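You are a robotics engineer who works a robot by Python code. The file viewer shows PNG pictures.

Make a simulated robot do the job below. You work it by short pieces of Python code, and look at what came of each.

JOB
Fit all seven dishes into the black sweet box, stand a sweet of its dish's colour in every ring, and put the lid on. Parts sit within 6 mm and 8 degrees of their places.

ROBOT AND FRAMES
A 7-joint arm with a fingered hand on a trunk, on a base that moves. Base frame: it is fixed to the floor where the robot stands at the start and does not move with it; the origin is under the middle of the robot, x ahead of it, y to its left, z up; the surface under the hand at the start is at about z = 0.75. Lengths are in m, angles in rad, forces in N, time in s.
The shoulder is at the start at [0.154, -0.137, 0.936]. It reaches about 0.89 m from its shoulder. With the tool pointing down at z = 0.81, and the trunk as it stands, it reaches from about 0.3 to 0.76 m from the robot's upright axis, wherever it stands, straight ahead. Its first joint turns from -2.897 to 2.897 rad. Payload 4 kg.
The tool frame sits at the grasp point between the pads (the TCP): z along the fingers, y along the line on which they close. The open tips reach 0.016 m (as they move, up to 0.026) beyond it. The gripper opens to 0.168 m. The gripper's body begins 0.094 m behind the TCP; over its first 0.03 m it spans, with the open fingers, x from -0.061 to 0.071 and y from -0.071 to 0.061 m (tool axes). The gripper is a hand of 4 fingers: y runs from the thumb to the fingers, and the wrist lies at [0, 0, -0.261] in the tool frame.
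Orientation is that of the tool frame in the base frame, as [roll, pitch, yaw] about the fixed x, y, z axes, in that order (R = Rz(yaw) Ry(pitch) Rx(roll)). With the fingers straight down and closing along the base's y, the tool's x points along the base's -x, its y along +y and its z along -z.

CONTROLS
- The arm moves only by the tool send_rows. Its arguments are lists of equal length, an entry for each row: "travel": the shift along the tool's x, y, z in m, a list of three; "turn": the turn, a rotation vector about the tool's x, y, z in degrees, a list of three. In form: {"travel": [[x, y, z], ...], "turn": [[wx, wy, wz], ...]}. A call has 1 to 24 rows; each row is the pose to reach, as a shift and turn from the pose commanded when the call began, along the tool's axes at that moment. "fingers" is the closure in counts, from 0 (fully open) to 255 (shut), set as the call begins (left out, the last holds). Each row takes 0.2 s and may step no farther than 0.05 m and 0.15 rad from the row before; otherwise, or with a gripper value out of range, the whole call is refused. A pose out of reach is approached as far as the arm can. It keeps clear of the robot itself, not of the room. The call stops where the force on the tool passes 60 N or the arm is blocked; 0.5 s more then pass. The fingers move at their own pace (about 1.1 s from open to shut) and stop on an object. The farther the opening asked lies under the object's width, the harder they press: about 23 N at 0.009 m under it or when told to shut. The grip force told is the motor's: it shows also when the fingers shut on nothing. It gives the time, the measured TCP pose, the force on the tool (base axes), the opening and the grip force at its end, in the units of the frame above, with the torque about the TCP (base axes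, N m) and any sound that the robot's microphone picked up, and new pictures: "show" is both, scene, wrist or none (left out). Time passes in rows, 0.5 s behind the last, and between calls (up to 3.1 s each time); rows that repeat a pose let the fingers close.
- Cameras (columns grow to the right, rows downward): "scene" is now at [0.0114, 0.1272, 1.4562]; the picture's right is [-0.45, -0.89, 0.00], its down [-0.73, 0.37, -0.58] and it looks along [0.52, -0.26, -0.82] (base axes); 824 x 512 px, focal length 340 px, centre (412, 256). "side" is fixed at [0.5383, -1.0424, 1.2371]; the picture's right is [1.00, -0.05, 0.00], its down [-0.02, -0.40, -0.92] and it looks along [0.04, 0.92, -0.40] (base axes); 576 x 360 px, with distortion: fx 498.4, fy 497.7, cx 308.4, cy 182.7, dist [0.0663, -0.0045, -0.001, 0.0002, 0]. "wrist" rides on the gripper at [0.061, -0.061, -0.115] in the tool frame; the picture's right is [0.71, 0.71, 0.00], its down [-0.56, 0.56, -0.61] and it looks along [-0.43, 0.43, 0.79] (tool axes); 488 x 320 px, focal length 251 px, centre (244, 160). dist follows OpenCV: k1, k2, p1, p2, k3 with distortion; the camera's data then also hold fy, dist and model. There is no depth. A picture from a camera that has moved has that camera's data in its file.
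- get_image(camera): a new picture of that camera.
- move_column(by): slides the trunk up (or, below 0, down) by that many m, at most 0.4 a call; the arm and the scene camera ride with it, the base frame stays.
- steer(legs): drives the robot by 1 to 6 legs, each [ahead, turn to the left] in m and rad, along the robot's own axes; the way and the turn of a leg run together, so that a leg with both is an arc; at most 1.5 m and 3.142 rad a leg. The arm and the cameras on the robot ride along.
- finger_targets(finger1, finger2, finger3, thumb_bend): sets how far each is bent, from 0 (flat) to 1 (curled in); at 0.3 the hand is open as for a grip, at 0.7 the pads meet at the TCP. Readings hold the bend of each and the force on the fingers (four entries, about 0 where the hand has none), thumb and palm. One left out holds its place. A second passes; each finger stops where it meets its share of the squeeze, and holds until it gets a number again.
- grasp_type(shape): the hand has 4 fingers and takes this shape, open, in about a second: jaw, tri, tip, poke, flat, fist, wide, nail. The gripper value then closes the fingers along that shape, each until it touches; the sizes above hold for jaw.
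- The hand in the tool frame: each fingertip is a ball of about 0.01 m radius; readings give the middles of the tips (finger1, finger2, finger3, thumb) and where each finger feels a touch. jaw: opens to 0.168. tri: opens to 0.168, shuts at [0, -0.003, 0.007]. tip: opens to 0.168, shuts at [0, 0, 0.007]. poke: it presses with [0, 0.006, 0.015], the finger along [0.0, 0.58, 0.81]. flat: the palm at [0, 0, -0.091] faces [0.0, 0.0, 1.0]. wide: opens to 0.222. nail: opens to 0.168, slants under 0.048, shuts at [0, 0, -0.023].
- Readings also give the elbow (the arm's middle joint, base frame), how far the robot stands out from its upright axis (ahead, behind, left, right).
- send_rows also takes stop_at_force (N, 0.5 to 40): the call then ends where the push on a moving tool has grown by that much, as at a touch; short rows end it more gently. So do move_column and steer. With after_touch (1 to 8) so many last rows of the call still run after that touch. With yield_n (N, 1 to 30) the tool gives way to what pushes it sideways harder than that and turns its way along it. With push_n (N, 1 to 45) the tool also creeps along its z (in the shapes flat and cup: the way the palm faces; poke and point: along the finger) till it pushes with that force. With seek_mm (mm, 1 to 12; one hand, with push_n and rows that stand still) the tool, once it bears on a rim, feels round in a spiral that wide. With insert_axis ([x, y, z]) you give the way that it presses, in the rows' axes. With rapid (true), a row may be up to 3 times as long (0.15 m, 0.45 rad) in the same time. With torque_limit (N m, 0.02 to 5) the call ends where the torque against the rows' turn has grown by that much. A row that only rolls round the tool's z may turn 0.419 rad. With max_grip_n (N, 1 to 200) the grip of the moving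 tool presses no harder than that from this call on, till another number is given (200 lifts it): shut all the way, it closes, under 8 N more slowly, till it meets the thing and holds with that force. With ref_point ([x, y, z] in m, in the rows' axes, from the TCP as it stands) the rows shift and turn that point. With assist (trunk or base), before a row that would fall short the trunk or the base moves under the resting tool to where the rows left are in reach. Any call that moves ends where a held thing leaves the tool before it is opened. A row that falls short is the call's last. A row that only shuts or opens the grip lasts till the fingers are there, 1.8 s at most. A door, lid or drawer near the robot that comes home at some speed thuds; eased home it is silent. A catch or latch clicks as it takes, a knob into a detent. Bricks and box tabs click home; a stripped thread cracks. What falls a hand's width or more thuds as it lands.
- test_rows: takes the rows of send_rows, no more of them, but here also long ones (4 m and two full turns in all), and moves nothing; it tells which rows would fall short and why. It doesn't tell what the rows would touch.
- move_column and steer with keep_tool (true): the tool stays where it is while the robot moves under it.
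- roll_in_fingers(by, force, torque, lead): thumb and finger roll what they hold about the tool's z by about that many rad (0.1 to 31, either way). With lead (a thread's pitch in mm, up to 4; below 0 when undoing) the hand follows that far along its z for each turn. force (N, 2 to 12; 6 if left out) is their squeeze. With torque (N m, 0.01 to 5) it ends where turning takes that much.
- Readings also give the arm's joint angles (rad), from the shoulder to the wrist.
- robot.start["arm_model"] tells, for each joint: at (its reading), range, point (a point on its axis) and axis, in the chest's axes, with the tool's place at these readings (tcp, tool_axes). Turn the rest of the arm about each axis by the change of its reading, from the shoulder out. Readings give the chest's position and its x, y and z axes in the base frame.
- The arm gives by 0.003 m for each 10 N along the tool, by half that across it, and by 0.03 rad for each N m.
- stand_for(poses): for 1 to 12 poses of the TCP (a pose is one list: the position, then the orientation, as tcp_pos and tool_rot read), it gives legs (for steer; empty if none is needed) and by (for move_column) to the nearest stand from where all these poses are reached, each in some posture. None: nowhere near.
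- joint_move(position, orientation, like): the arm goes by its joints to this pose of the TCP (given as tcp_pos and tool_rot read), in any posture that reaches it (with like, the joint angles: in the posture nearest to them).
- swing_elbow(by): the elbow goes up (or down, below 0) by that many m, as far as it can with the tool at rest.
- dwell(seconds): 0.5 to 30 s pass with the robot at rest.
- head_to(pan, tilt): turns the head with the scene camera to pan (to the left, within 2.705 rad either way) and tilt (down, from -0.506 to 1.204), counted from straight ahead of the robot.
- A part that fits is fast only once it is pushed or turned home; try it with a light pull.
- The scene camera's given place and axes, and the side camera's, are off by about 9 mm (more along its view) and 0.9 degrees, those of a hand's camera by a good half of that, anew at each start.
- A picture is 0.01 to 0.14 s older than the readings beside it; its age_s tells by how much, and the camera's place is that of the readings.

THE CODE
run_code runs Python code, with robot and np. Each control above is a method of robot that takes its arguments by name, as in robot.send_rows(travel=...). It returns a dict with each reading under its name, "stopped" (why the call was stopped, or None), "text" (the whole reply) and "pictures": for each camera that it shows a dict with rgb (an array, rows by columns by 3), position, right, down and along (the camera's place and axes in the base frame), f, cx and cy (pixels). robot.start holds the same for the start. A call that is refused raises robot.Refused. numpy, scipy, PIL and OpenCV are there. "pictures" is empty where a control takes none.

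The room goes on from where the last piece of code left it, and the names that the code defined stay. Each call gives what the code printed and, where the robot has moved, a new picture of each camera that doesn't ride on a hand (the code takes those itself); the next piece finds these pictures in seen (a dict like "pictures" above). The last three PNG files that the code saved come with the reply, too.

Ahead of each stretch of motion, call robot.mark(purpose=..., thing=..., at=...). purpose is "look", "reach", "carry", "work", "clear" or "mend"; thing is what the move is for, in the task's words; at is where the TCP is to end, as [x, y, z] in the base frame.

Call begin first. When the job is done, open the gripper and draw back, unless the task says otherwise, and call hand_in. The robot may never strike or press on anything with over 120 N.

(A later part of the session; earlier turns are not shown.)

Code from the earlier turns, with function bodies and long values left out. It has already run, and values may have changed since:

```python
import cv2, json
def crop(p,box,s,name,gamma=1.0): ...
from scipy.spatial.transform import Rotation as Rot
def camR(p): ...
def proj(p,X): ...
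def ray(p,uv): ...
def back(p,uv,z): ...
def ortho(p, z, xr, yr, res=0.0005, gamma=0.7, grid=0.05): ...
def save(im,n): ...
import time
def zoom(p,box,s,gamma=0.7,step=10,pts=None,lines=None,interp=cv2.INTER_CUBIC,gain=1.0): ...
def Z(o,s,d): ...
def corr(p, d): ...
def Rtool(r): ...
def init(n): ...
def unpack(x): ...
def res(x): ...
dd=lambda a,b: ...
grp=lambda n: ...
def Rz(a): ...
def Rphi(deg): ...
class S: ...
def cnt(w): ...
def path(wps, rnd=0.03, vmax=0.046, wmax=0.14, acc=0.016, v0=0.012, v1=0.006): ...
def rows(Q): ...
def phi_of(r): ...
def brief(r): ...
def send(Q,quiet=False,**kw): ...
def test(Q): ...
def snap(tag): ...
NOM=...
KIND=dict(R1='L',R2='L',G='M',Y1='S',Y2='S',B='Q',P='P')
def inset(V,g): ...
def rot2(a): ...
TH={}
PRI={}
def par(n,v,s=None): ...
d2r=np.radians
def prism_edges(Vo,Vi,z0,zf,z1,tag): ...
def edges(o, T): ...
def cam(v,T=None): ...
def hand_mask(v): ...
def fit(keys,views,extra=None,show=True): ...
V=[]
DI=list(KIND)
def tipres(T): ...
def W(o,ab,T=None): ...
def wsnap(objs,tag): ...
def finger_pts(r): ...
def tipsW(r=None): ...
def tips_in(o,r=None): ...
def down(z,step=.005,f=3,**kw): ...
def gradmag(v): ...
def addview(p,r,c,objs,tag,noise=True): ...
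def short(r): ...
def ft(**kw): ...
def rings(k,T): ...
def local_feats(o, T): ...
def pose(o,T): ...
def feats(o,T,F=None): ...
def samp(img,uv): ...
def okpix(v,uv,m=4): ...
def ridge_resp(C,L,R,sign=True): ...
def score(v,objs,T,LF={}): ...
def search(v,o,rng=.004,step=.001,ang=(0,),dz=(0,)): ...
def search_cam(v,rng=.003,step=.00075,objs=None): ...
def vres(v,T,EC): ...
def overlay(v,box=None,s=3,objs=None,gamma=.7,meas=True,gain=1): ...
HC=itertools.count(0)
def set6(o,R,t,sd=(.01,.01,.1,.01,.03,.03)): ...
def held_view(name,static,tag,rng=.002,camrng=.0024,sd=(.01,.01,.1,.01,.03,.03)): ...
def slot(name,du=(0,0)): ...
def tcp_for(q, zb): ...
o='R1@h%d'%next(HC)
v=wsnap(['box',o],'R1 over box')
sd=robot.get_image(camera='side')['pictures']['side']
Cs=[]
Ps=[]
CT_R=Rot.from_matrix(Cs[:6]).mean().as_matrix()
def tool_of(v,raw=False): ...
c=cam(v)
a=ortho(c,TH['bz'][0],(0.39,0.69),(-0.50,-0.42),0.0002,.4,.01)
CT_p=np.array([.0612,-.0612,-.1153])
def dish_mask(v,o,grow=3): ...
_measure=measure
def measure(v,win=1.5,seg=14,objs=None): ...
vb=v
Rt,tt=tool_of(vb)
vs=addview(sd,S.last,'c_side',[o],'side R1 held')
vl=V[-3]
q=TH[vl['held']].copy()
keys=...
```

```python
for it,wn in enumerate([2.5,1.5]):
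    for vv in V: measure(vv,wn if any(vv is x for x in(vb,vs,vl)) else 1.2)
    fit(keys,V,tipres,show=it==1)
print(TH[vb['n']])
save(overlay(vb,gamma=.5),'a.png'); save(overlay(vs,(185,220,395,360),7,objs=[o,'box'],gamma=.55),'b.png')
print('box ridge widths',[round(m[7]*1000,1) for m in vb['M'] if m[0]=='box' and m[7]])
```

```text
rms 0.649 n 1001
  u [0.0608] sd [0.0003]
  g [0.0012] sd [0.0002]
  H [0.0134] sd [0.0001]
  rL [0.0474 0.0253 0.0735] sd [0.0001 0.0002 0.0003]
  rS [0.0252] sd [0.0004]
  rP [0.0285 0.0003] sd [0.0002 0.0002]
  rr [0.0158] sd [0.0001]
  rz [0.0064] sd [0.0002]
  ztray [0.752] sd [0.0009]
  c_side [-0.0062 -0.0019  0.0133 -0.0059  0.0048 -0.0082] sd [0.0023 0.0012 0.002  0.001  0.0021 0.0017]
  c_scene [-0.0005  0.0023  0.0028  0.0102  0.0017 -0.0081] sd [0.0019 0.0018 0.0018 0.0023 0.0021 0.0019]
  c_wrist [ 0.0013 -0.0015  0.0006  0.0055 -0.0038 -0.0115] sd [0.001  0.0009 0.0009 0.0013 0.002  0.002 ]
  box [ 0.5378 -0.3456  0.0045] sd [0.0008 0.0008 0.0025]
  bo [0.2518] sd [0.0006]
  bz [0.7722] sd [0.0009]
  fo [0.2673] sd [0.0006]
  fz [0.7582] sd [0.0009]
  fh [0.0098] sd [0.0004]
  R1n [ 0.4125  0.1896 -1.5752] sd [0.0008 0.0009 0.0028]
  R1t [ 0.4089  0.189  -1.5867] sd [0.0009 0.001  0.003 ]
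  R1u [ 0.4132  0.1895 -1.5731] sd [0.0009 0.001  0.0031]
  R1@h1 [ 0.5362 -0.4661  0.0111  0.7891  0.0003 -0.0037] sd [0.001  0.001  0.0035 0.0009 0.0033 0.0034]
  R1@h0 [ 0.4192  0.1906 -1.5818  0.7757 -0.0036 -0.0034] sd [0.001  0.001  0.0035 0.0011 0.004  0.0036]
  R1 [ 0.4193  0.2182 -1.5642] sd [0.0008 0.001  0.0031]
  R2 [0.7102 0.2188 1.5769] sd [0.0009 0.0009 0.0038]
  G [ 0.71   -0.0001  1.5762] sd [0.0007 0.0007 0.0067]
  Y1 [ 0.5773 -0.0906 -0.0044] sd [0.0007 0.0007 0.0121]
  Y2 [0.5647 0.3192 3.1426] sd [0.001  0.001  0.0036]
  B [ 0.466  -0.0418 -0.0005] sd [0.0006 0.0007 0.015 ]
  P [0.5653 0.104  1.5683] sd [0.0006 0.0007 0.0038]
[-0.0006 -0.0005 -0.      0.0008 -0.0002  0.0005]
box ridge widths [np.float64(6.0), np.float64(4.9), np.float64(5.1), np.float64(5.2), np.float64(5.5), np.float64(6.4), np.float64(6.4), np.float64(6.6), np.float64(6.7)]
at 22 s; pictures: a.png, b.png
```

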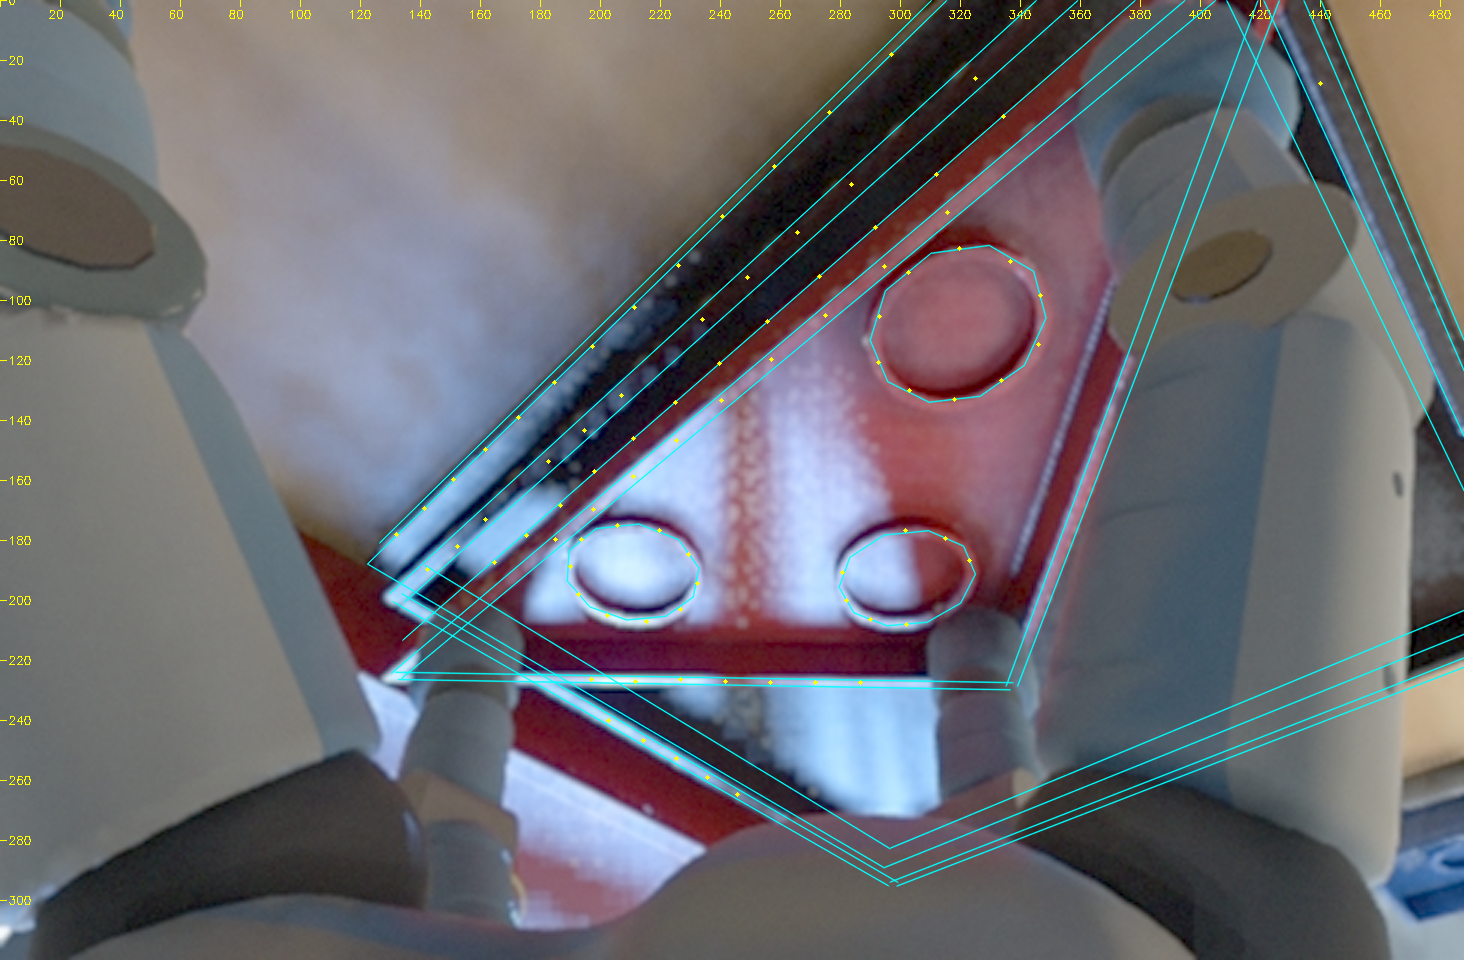

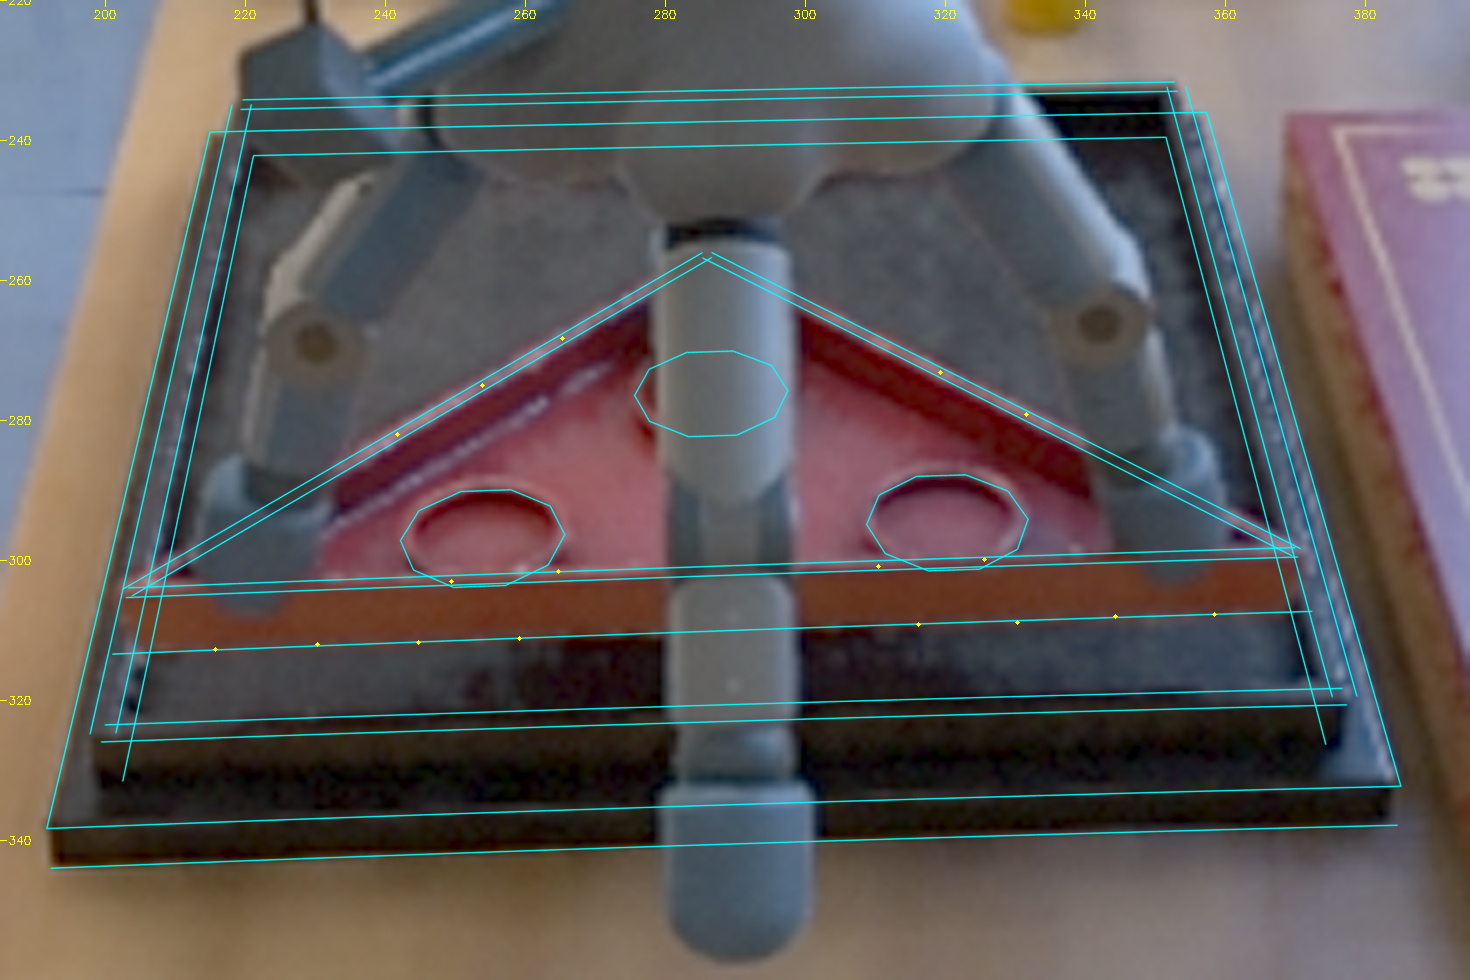

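```python
def upd_hand(v):
    Rt,tt=tool_of(v); R,t=pose(v['held'],TH); S.hR=Rt.T@R; S.ht=Rt.T@(t-tt); S.cur=TH[v['held']].copy()
def held_view(name,static,tag,rng=.002,camrng=.0024,side=False,tilt=.008):
    o='%s@h%d'%(name,next(HC)); v=wsnap(static+[o],tag); v['held']=o; PRI[v['n']]=(np.zeros(6),np.array([.0009]*3+[.0015]*3))
    Rt,tt=tool_of(v); set6(o,Rt@S.hR,Rt@S.ht+tt,(.01,.01,.1,.004,tilt,tilt))
    if static and camrng:
        m0=v['mask']; v['mask']=m0|dish_mask(v,o); print('cam',search_cam(v,camrng,camrng/4,objs=static)); v['mask']=m0
        Rt,tt=tool_of(v); set6(o,Rt@S.hR,Rt@S.ht+tt,(.01,.01,.1,.004,tilt,tilt))
    if rng: print('held',search(v,o,rng,rng/3,ang=(-1,0,1),dz=(-.002,0,.002) if rng>.002 else (0,)))
    for wn in (2,1.2):
        measure(v,wn); fit([v['n'],o],[v],show=False)
    upd_hand(v)
    print('dish',TH[o][[0,1,3]],'yaw,tilt',np.degrees(TH[o][[2,4,5]]).round(2),'in hand',S.ht,'tool-cmd mm',((tool_of(v)[1]-S.p)*1000).round(1),'raw',((tool_of(v,True)[1]-S.p)*1000).round(1),'n',{k:len(a[0]) for k,a in v['A'].items()})
    return v
def shift_to(q,zb=None):
    # commanded pose that moves the measured dish pose S.cur to q
    dphi=(q[2]-S.cur[2]+np.pi)%(2*np.pi)-np.pi
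    lever=np.r_[S.cur[:2],0]-np.r_[S.p[:2],0]
    d=np.r_[q[:2]-S.cur[:2],0]-(Rz(dphi)@lever-lever)
    if zb is not None: d[2]=zb-S.cur[3]
    print('shift mm',(d*1000).round(1),'deg',round(np.degrees(dphi),2))
    return S.p+d,S.phi+np.degrees(dphi)
upd_hand(vb)
tp,ph=shift_to(slot('R1',(0,.003)),.777)
r=send(path([(tp,ph)],vmax=.006,v0=.004,acc=.003,v1=.003))
v=held_view('R1',['box'],'R1 over rim',camrng=0)
print(slot('R1'),np.degrees(slot('R1')[2]))
save(overlay(v,gamma=.5),'a.png')
sd=robot.get_image(camera='side')['pictures']['side']
save(zoom(sd,(185,260,395,360),7,.55),'b.png')
```

```text
shift mm [  2.2   1.9 -12.1] deg -0.38
t 22.8 stop None tcp [0.5388, -0.4536, 0.8009] err mm [-0.4 -0.5  1.3] phi 0.89/0.61 tilt [-0.05 -0.32] F [0.3, -0.5, -0.6] w 0.1339 gf 14.9 ff [12.3, 7.4, 9.9, 0.0, 0.0, 0.0]
held (np.float64(8.04), array([0.0007, 0.    , 0.    , 0.    , 0.    , 0.    ]))
dish [ 0.5388 -0.4632  0.7763] yaw,tilt [ 0.33  0.31 -0.76] in hand [-0.0006 -0.0098  0.0262] tool-cmd mm [-1.2 -0.   2.8] raw [-0.9  0.8  3.4] n {'box': 32, 'R1@h2': 53}
[ 0.5383 -0.4672  0.0045] 0.2586785422664761
at 23 s; pictures: scene, side, a.png, b.png
```

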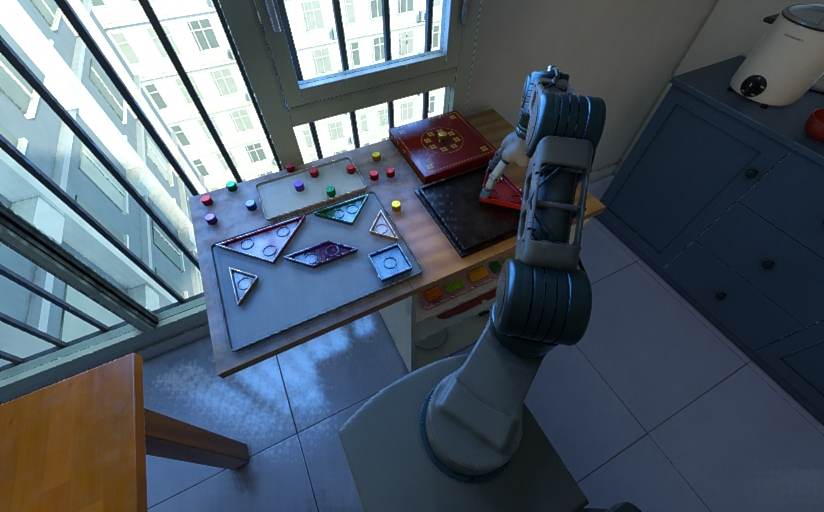

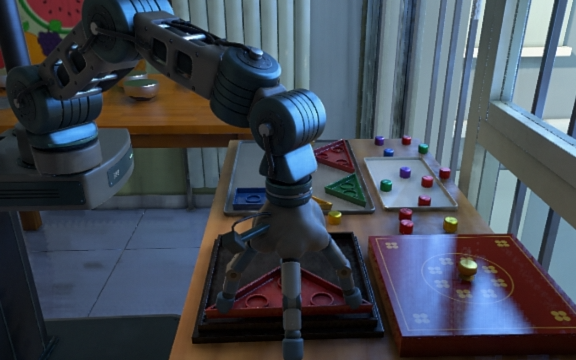

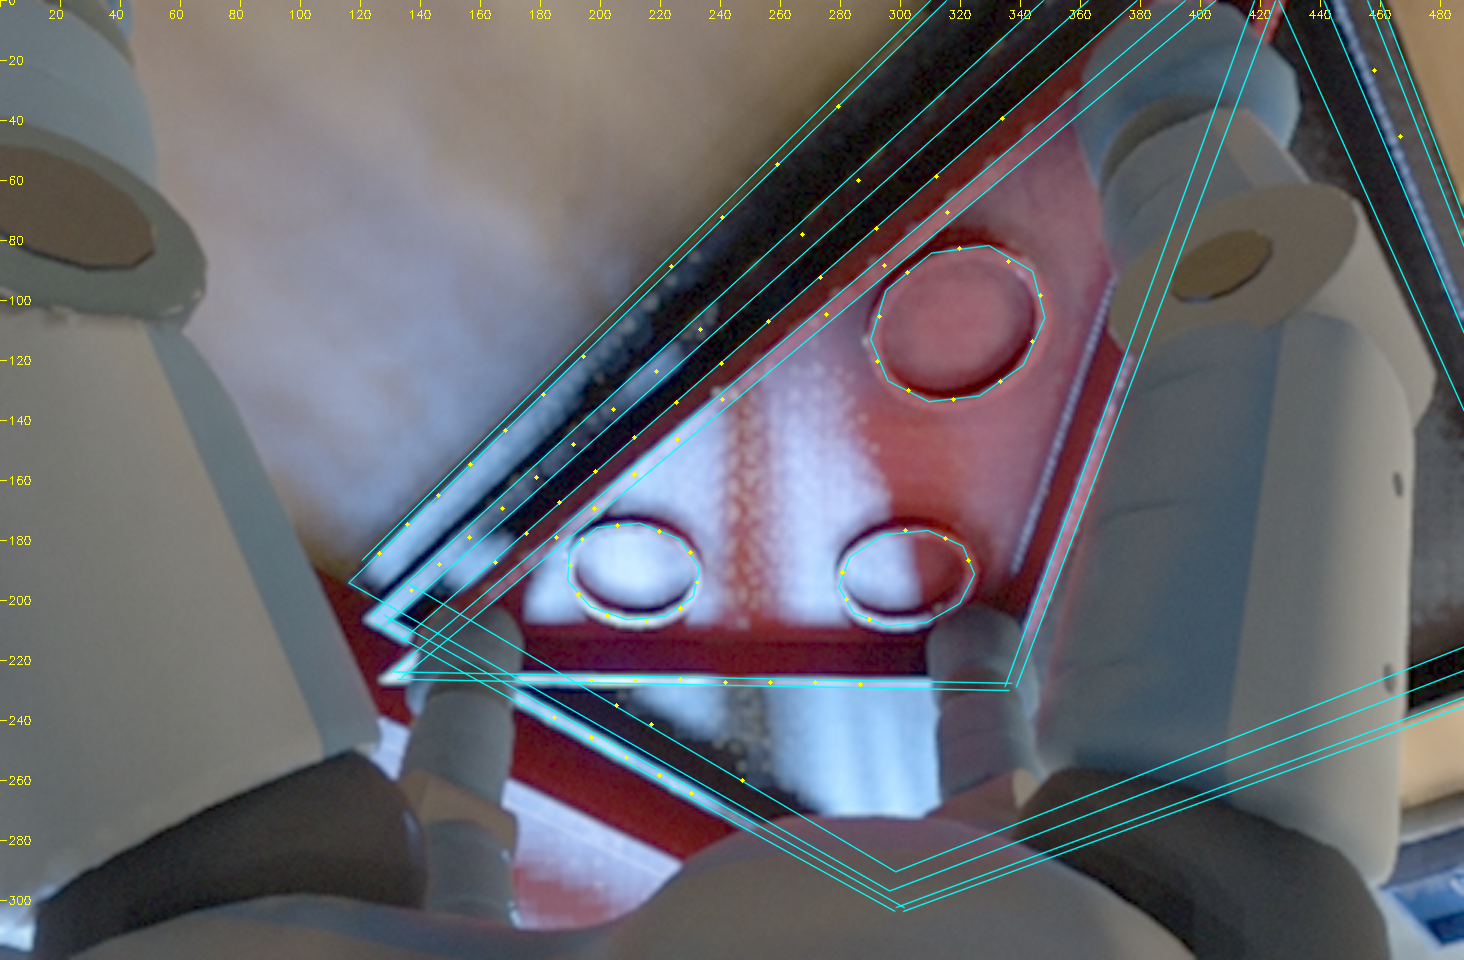

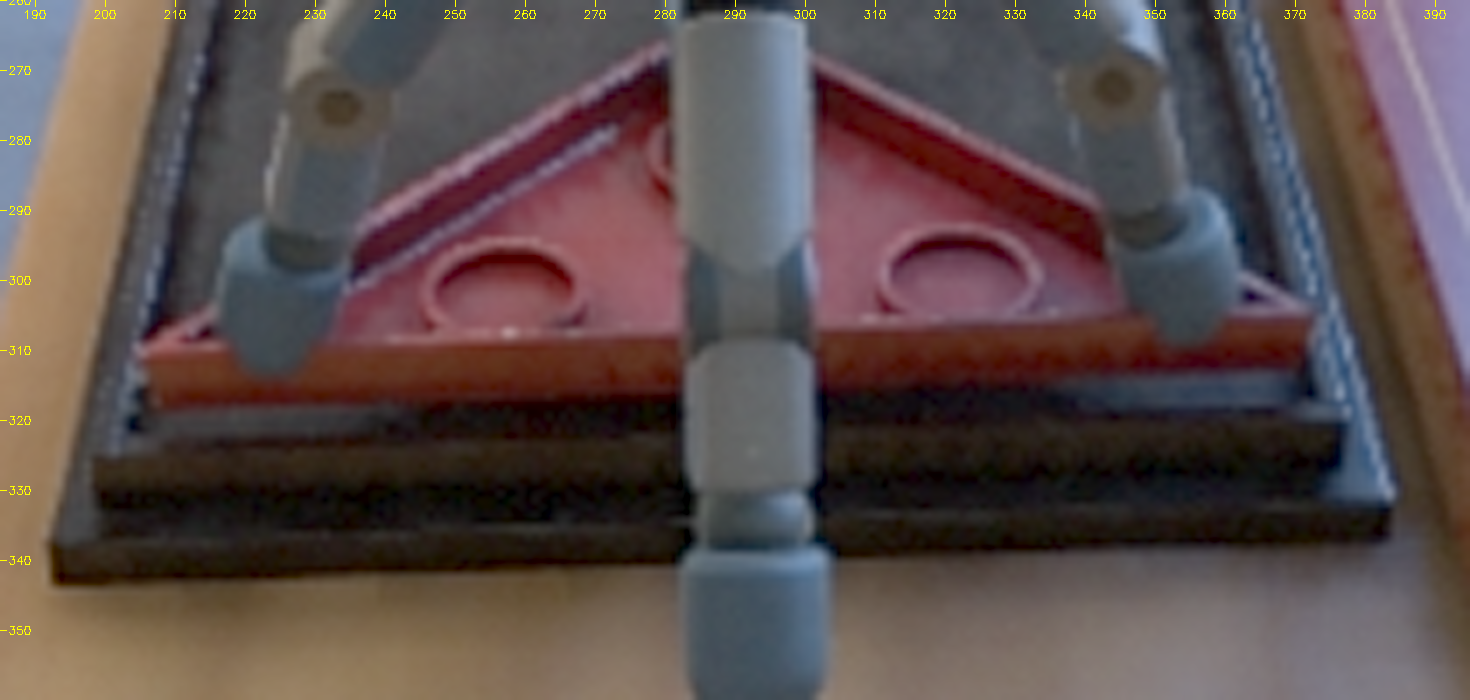

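```python
def seg_rows(pts,step=.004):
    Q=[]; a=np.r_[S.p,d2r(S.phi)]
    for p_,ph in pts:
        b=np.r_[p_,d2r(ph)]; n=max(1,int(np.ceil(np.linalg.norm((b-a)[:3])/step)))
        Q+=[a+(b-a)*k/n for k in range(1,n+1)]; a=b
    return np.array(Q)
t1,ph=shift_to(slot('R1',(-.0003,.0035)),.768); t2,_=shift_to(slot('R1',(-.0003,0)),.7605); t3=t2-[0,0,.008]
r=send(seg_rows([(t1,ph),(t2,ph),(t3,ph)],.003),stop_at_force=3); short(r)
v=held_view('R1',['box'],'R1 down',camrng=0)
save(overlay(v,gamma=.5),'a.png')
sd=robot.get_image(camera='side')['pictures']['side']
save(zoom(sd,(185,260,395,360),7,.55),'b.png')
```

```text
shift mm [-0.8 -0.5 -8.3] deg -0.07
shift mm [ -0.8  -4.  -15.8] deg -0.07
t 24.9 stop stopped in row 8: the force on the tool changed by as much as was asked; the commanded pose now lies on the row's line, as far along as the tool got tcp [0.539, -0.456, 0.784] err mm [0. 0. 0.] phi 0.26/0.26 tilt [0.29 0.04] F [-0.2, 1.8, -0.1] w 0.134 gf 19.2 ff [15.2, 9.6, 13.5, 0.1, 0.1, 0.1]
  tips [[0.0892, 0.0006, 0.0082], [0.0002, 0.0893, 0.0091], [-0.0889, -0.0008, 0.0099], [0.0001, -0.1172, -0.0078]] bend [0.32, 0.32, 0.32, 0.1] touch [[0.0929, -0.0018, 0.0098], [-0.0007, 0.0986, 0.0155], [-0.0928, -0.0013, 0.0118], None] M [-0.01, -0.08, -0.18] meanF None
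held (np.float64(7.67), array([0., 0., 0., 0., 0., 0.]))
dish [ 0.5378 -0.4668  0.7598] yaw,tilt [-0.72  0.35 -1.12] in hand [-0.0003 -0.0102  0.0258] tool-cmd mm [-1.6 -0.6  1.6] raw [-1.2  0.5  2.4] n {'box': 11, 'R1@h3': 46}
at 25 s; pictures: scene, side, a.png, b.png
```

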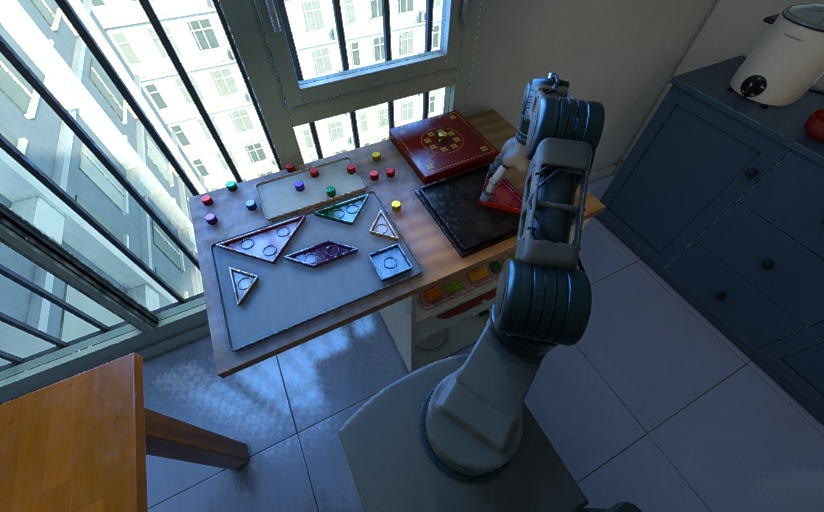

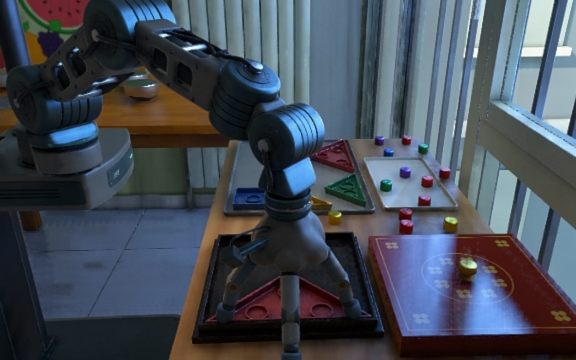

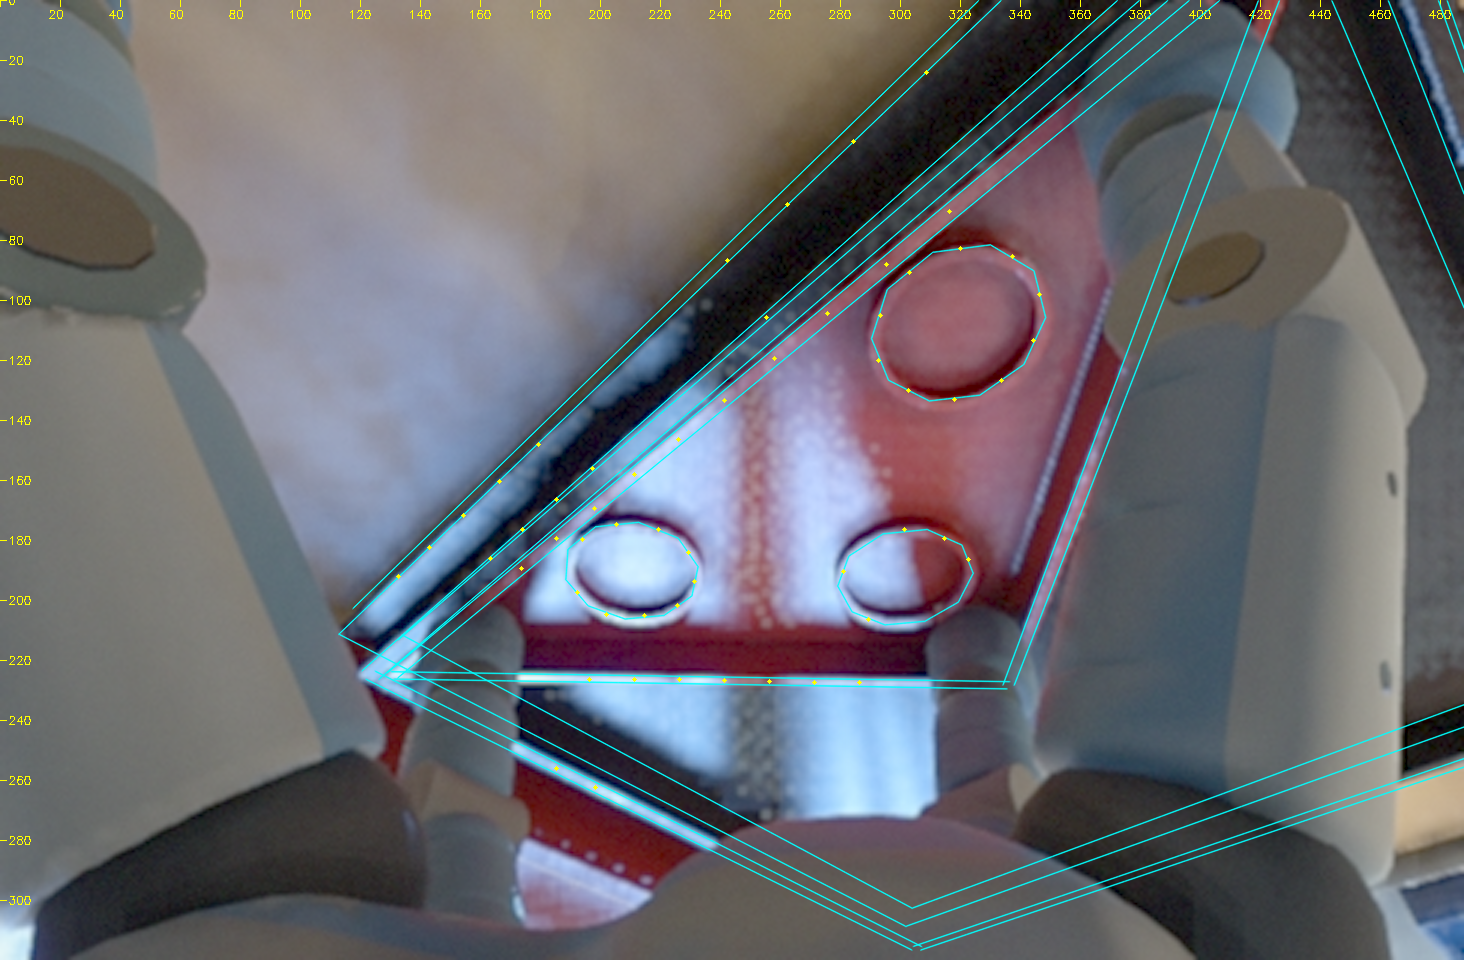

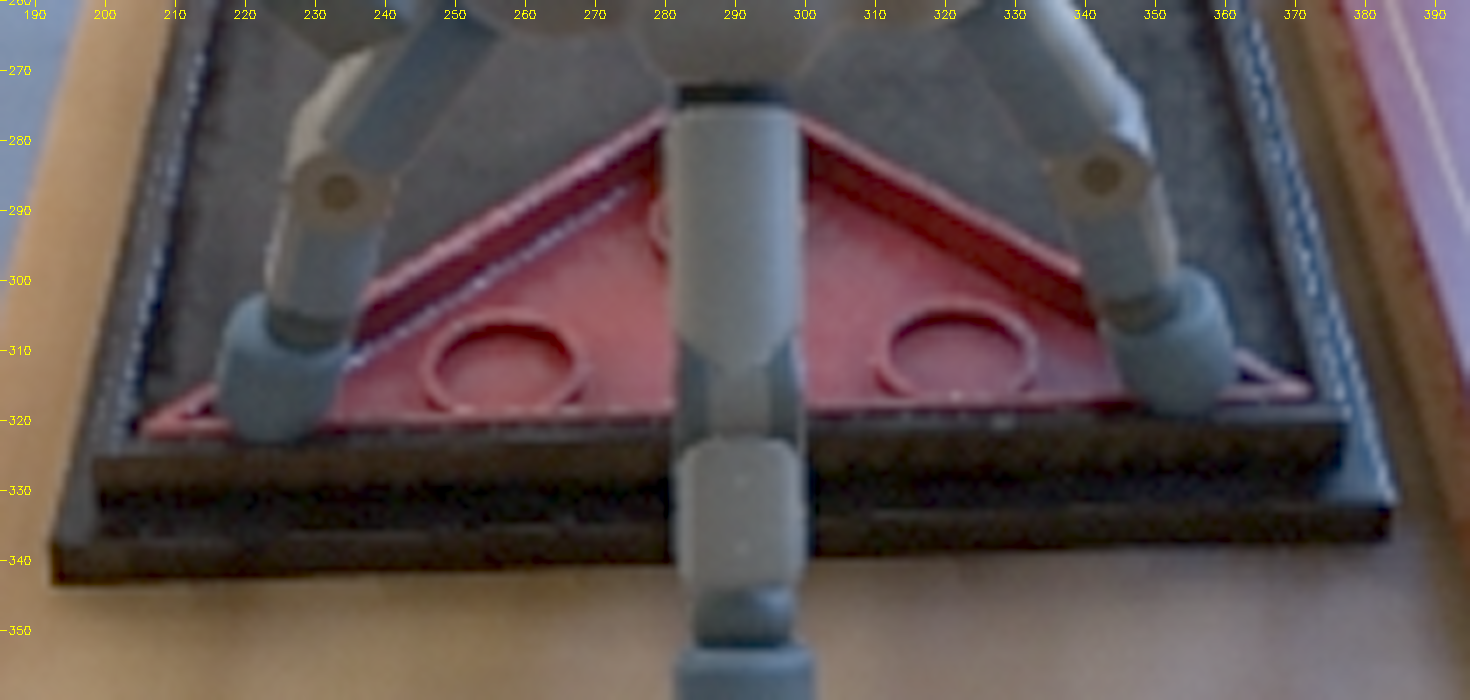

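```python
robot.mark(purpose='clear',thing='near large red dish',at=[S.p[0],S.p[1],0.82])
r=ft(finger1=.365,finger2=.34,finger3=.365)
```

```text
t 25.8 stop None tcp [0.5389, -0.4559, 0.7837] err mm [-0.1  0.1 -0.3] phi 0.26/0.26 tilt [0.29 0.04] F [-0.7, 3.2, -1.1] w 0.1338 gf 11.1 ff [10.0, 3.7, 8.7, 0.0, 0.0, 0.1]
  tips [[0.0892, 0.0006, 0.0082], [-0.0003, 0.089, 0.008], [-0.0889, -0.0004, 0.0083], [0.0001, -0.1172, -0.0078]] bend [0.32, 0.32, 0.32, 0.1] touch [[0.0919, -0.0025, 0.0102], [-0.0003, 0.0985, 0.0148], [-0.0921, -0.0021, 0.0109], None] M [-0.04, -0.05, -0.11] meanF [0.09, 2.94, -0.67]
at 26 s; pictures: scene, side
```

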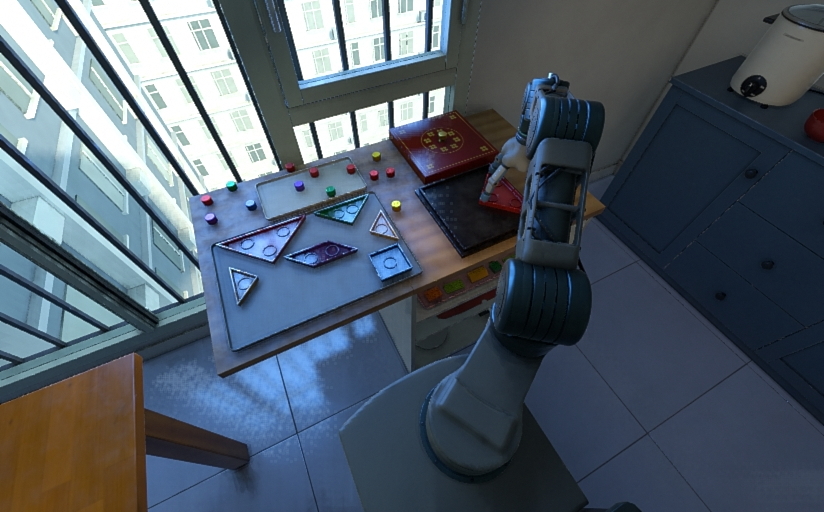

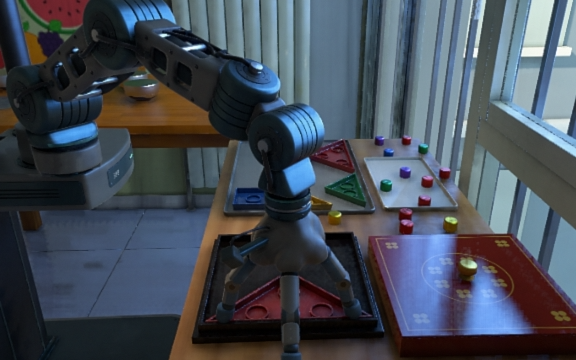

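```python
r=robot.dwell(seconds=1.0); S.last=r; brief(r); short(r)
```

```text
t 26.8 stop None tcp [0.5389, -0.456, 0.7837] err mm [-0.1  0.  -0.3] phi 0.26/0.26 tilt [0.29 0.04] F [0.8, 2.9, -0.9] w 0.1338 gf 10.8 ff [9.9, 3.7, 8.6, 0.0, 0.1, 0.0]
  tips [[0.089, 0.0002, 0.007], [-0.0003, 0.089, 0.008], [-0.0889, -0.0004, 0.0083], [0.0001, -0.1172, -0.0078]] bend [0.32, 0.32, 0.32, 0.1] touch [[0.0914, -0.0021, 0.0102], [0.0004, 0.0986, 0.0154], [-0.0922, -0.002, 0.0108], None] M [-0.03, -0.08, -0.11] meanF [0.44, 2.96, -1.24]
at 27 s; pictures: scene, side
```

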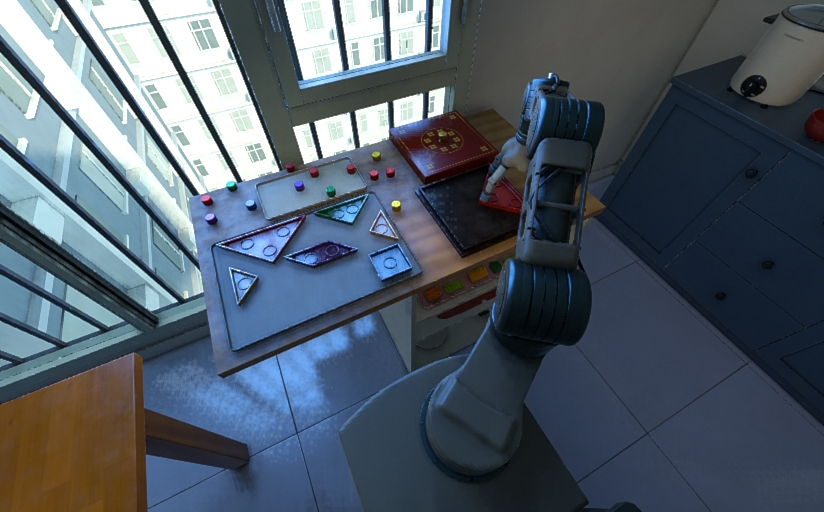

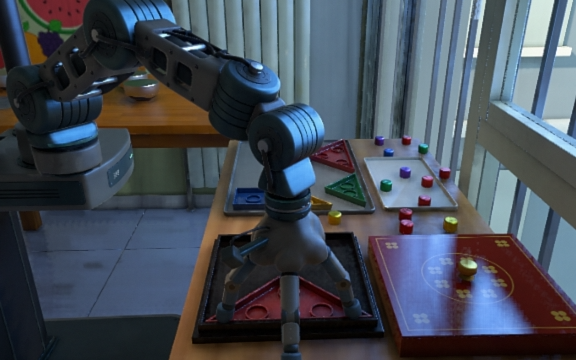

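```python
def still(n=3,**kw): return send([np.r_[S.p,d2r(S.phi)]]*n,**kw)
r=still(2,fingers=40); short(r); print(r['shape'])
```

```text
t 28.1 stop None tcp [0.538, -0.4576, 0.787] err mm [-1.  -1.6  3. ] phi 0.32/0.26 tilt [0.11 0.38] F [-0.3, 2.8, 1.8] w 0.1393 gf 0.1 ff [1.8, 1.7, 1.0, 0.0, 0.0, 0.1]
  tips [[0.0772, 0.0002, 0.0071], [-0.0007, 0.0777, 0.0071], [-0.0783, 0.001, 0.007], [-0.0001, -0.0787, 0.0074]] bend [0.38, 0.37, 0.38, 0.37] touch [[0.0768, -0.0088, 0.0076], [0.0005, 0.0784, 0.0142], [-0.078, -0.0077, 0.009], None] M [0.18, 0.01, -0.07] meanF [-0.16, 2.75, 0.8]
jaw
at 28 s; pictures: scene, side
```

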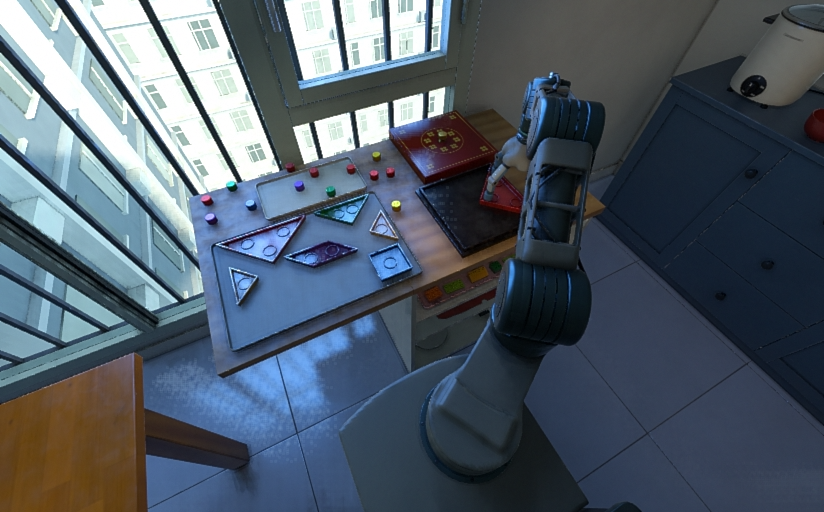

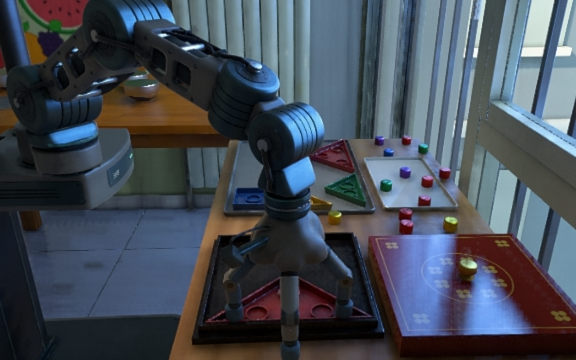

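```python
p0=S.p.copy()
r=send(path([(p0+[0,.003,.006],S.phi,.003),(p0+[.002,.012,.055],S.phi)],vmax=.02,v0=.003,acc=.005,v1=.008)); short(r)
par('R1@b',slot('R1'),(.005,.005,.03))
v=wsnap(['box','R1@b'],'R1 placed'); PRI[v['n']]=(np.zeros(6),np.array([.0009]*3+[.0015]*3))
print(search_cam(v,.0024,.0006))
for wn in (2,1.2): measure(v,wn); fit([v['n'],'R1@b'],[v],show=False)
print(TH['R1@b'],slot('R1'),TH[v['n']])
save(overlay(v,gamma=.5),'a.png')
sd=robot.get_image(camera='side')['pictures']['side']
vs=addview(sd,S.last,'c_side',['box','R1@b'],'side R1 placed')
save(overlay(vs,(185,220,395,360),7,gamma=.55),'b.png')
```

```text
t 29.8 stop None tcp [0.5401, -0.446, 0.8385] err mm [-0.9 -2.  -0.5] phi 0.38/0.26 tilt [0.34 0.03] F [0.3, 0.7, -0.6] w 0.1415 gf 0.1 ff [0.0, 0.0, 0.0, 0.0, 0.0, 0.1]
  tips [[0.0809, -0.0002, 0.007], [-0.0005, 0.0791, 0.0071], [-0.0804, -0.0006, 0.006], [-0.0002, -0.0809, 0.0068]] bend [0.36, 0.36, 0.36, 0.37] touch None M [-0.04, 0.03, 0.01] meanF None
(np.float64(7.06), array([-0.    ,  0.0012]))
[ 0.5397 -0.4672  0.0018] [ 0.5383 -0.4672  0.0045] [-0.0001  0.0008  0.0007 -0.002   0.0008 -0.0008]
at 30 s; pictures: scene, side, a.png, b.png
```

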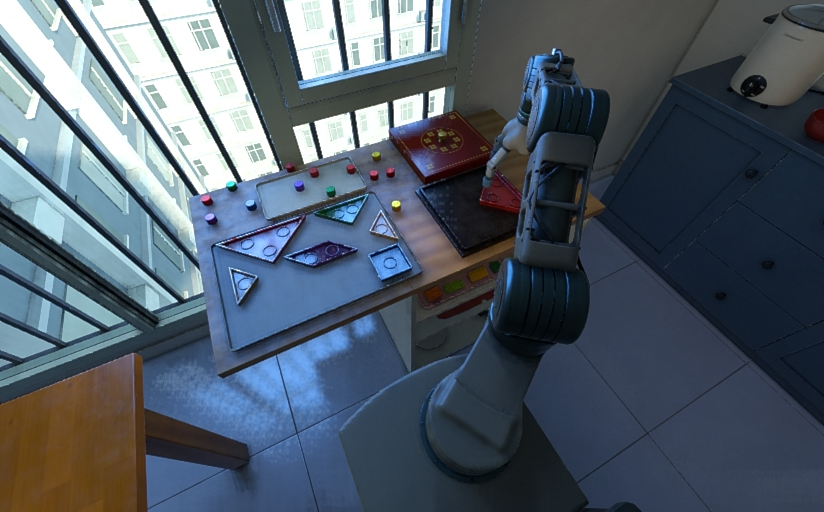

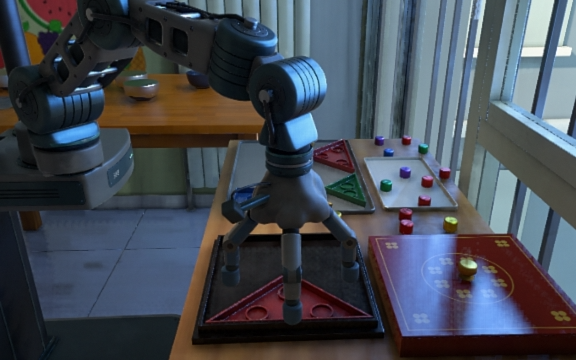

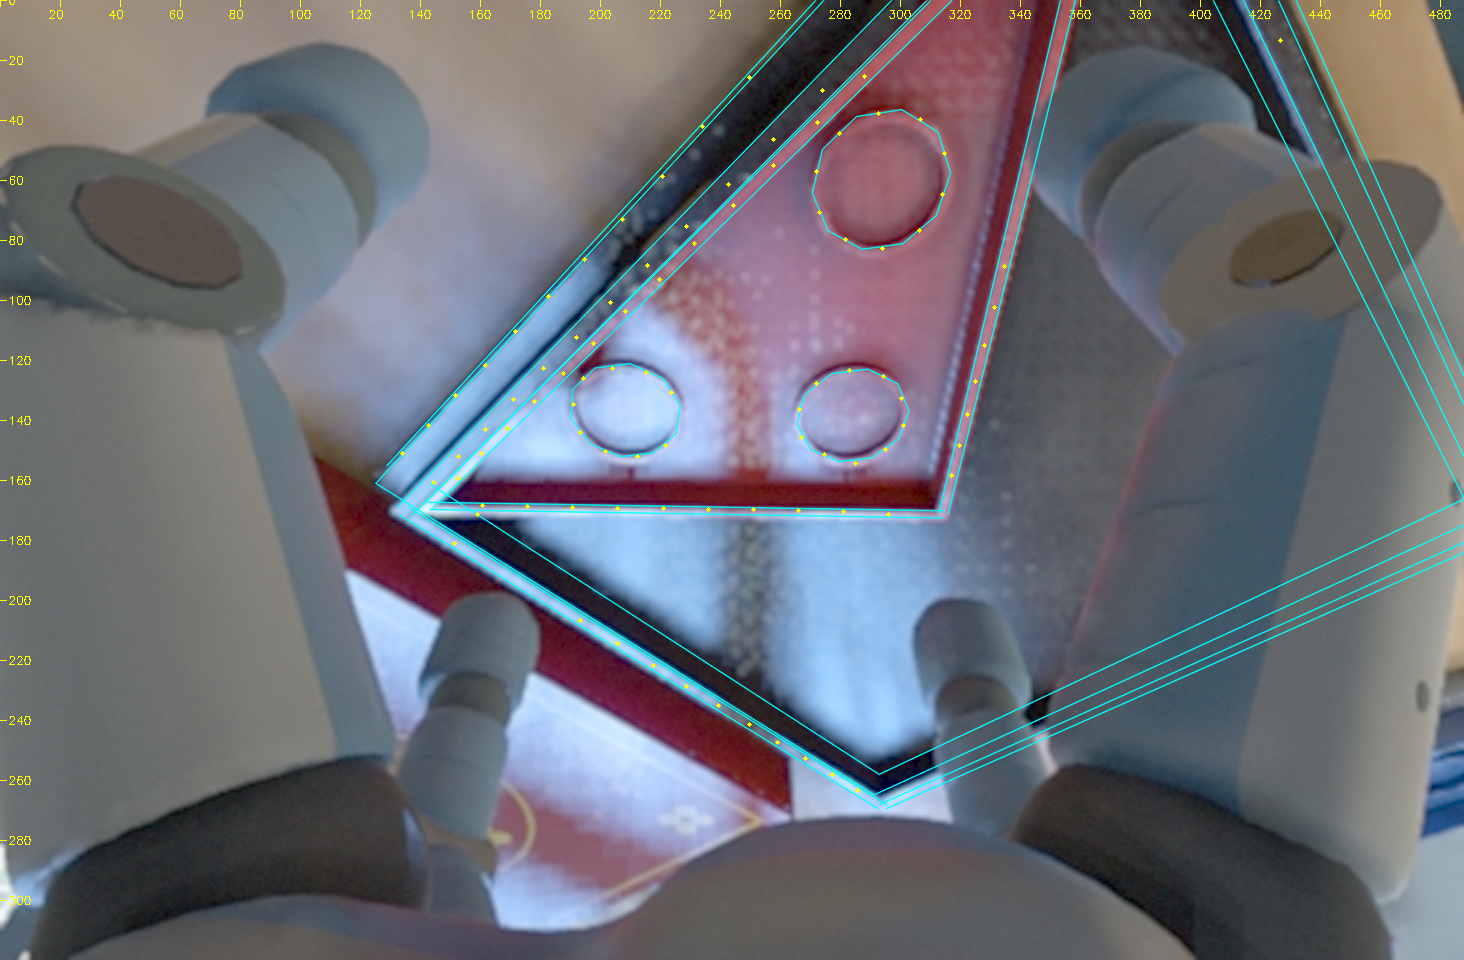

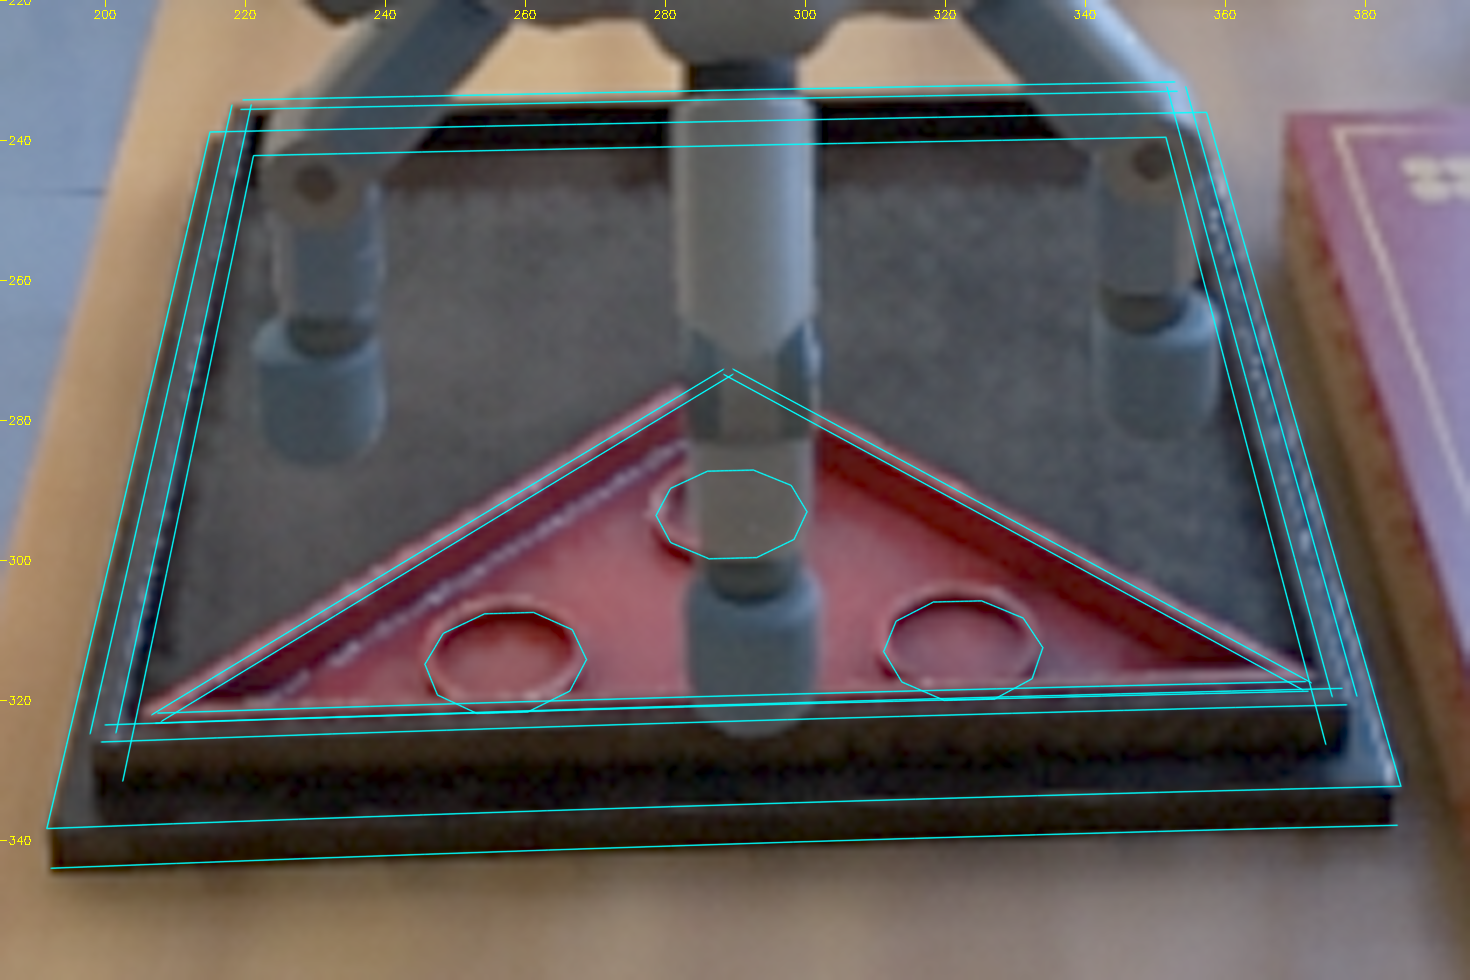

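```python
par('bf',.7598,.002)
def pose(o,T):
    q=T[o]
    if len(q)==6: return Rot.from_rotvec([q[4],q[5],0]).as_matrix()@Rz(q[2]),np.r_[q[:2],q[3]]
    z=0 if o=='box' else T['fz'][0]-T['fh'][0] if o=='lid' else T['bf'][0] if '@b' in o else T['ztray'][0]
    return Rz(q[2]),np.r_[q[:2],z]
for vv in V:
    if 'box' in vv['objs']: vv['skip']=tuple(set(vv.get('skip',()))|{3})
vs['mask'][:326,280:304]=True
GK=['u','g','H','rL','rS','rP','rr','rz','ztray','c_side','c_scene','c_wrist','box','bo','bz','fo','fz','fh','bf']
def gfit(views=None,wins=(1.5,1.2),extra_keys=(),show=('u','g','H','ztray','c_wrist','box','bo','bz','bf','rz')):
    views=views or V
    keys=list(dict.fromkeys(GK+list(extra_keys)+[o for vv in views for o in vv['objs']]+[vv['n'] for vv in views if 'n' in vv]))
    for wn in wins:
        for vv in views: measure(vv,wn)
        fit(keys,views,tipres,show=False)
    print({k:TH[k].round(4).tolist() for k in show})
V[:]=[vv for vv in V if vv['tag'] not in('R1 down','R1 touch')]
t0=time.time(); gfit(); print(time.time()-t0)
print(TH['R1@b'],slot('R1'),{k:TH[k] for k in DI})
save(overlay(vs,(185,130,395,350),6,gamma=.55,objs=['box','R1@b','R2','Y2','P','G','B','Y1'],meas=False),'a.png')
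vsc=addview(seen['scene'],S.last,'c_scene',['R2','Y2','P','G','B','Y1'],'scene1'); vsc['skip']=(1,)
save(overlay(vsc,(205,180,425,320),7),'b.png')
```

```text
{'u': [0.0602], 'g': [0.0009], 'H': [0.0134], 'ztray': [0.7522], 'c_wrist': [0.0007, -0.0018, 0.0007, 0.0042, -0.0005, -0.0103], 'box': [0.5373, -0.3457, 0.0043], 'bo': [0.2515], 'bz': [0.7724], 'bf': [0.7605], 'rz': [0.0065]}
38.4045569896698
[ 0.5394 -0.4673  0.0032] [ 0.5378 -0.4661  0.0043] {'R1': array([ 0.4198,  0.2184, -1.5694]), 'R2': array([0.7097, 0.219 , 1.5768]), 'G': array([ 0.7093, -0.0001,  1.5749]), 'Y1': array([ 0.5771, -0.0903, -0.0036]), 'Y2': array([0.5647, 0.319 , 3.1446]), 'B': array([ 0.4658, -0.0418, -0.0008]), 'P': array([0.5653, 0.1044, 1.568 ])}
at 30 s; pictures: a.png, b.png
```

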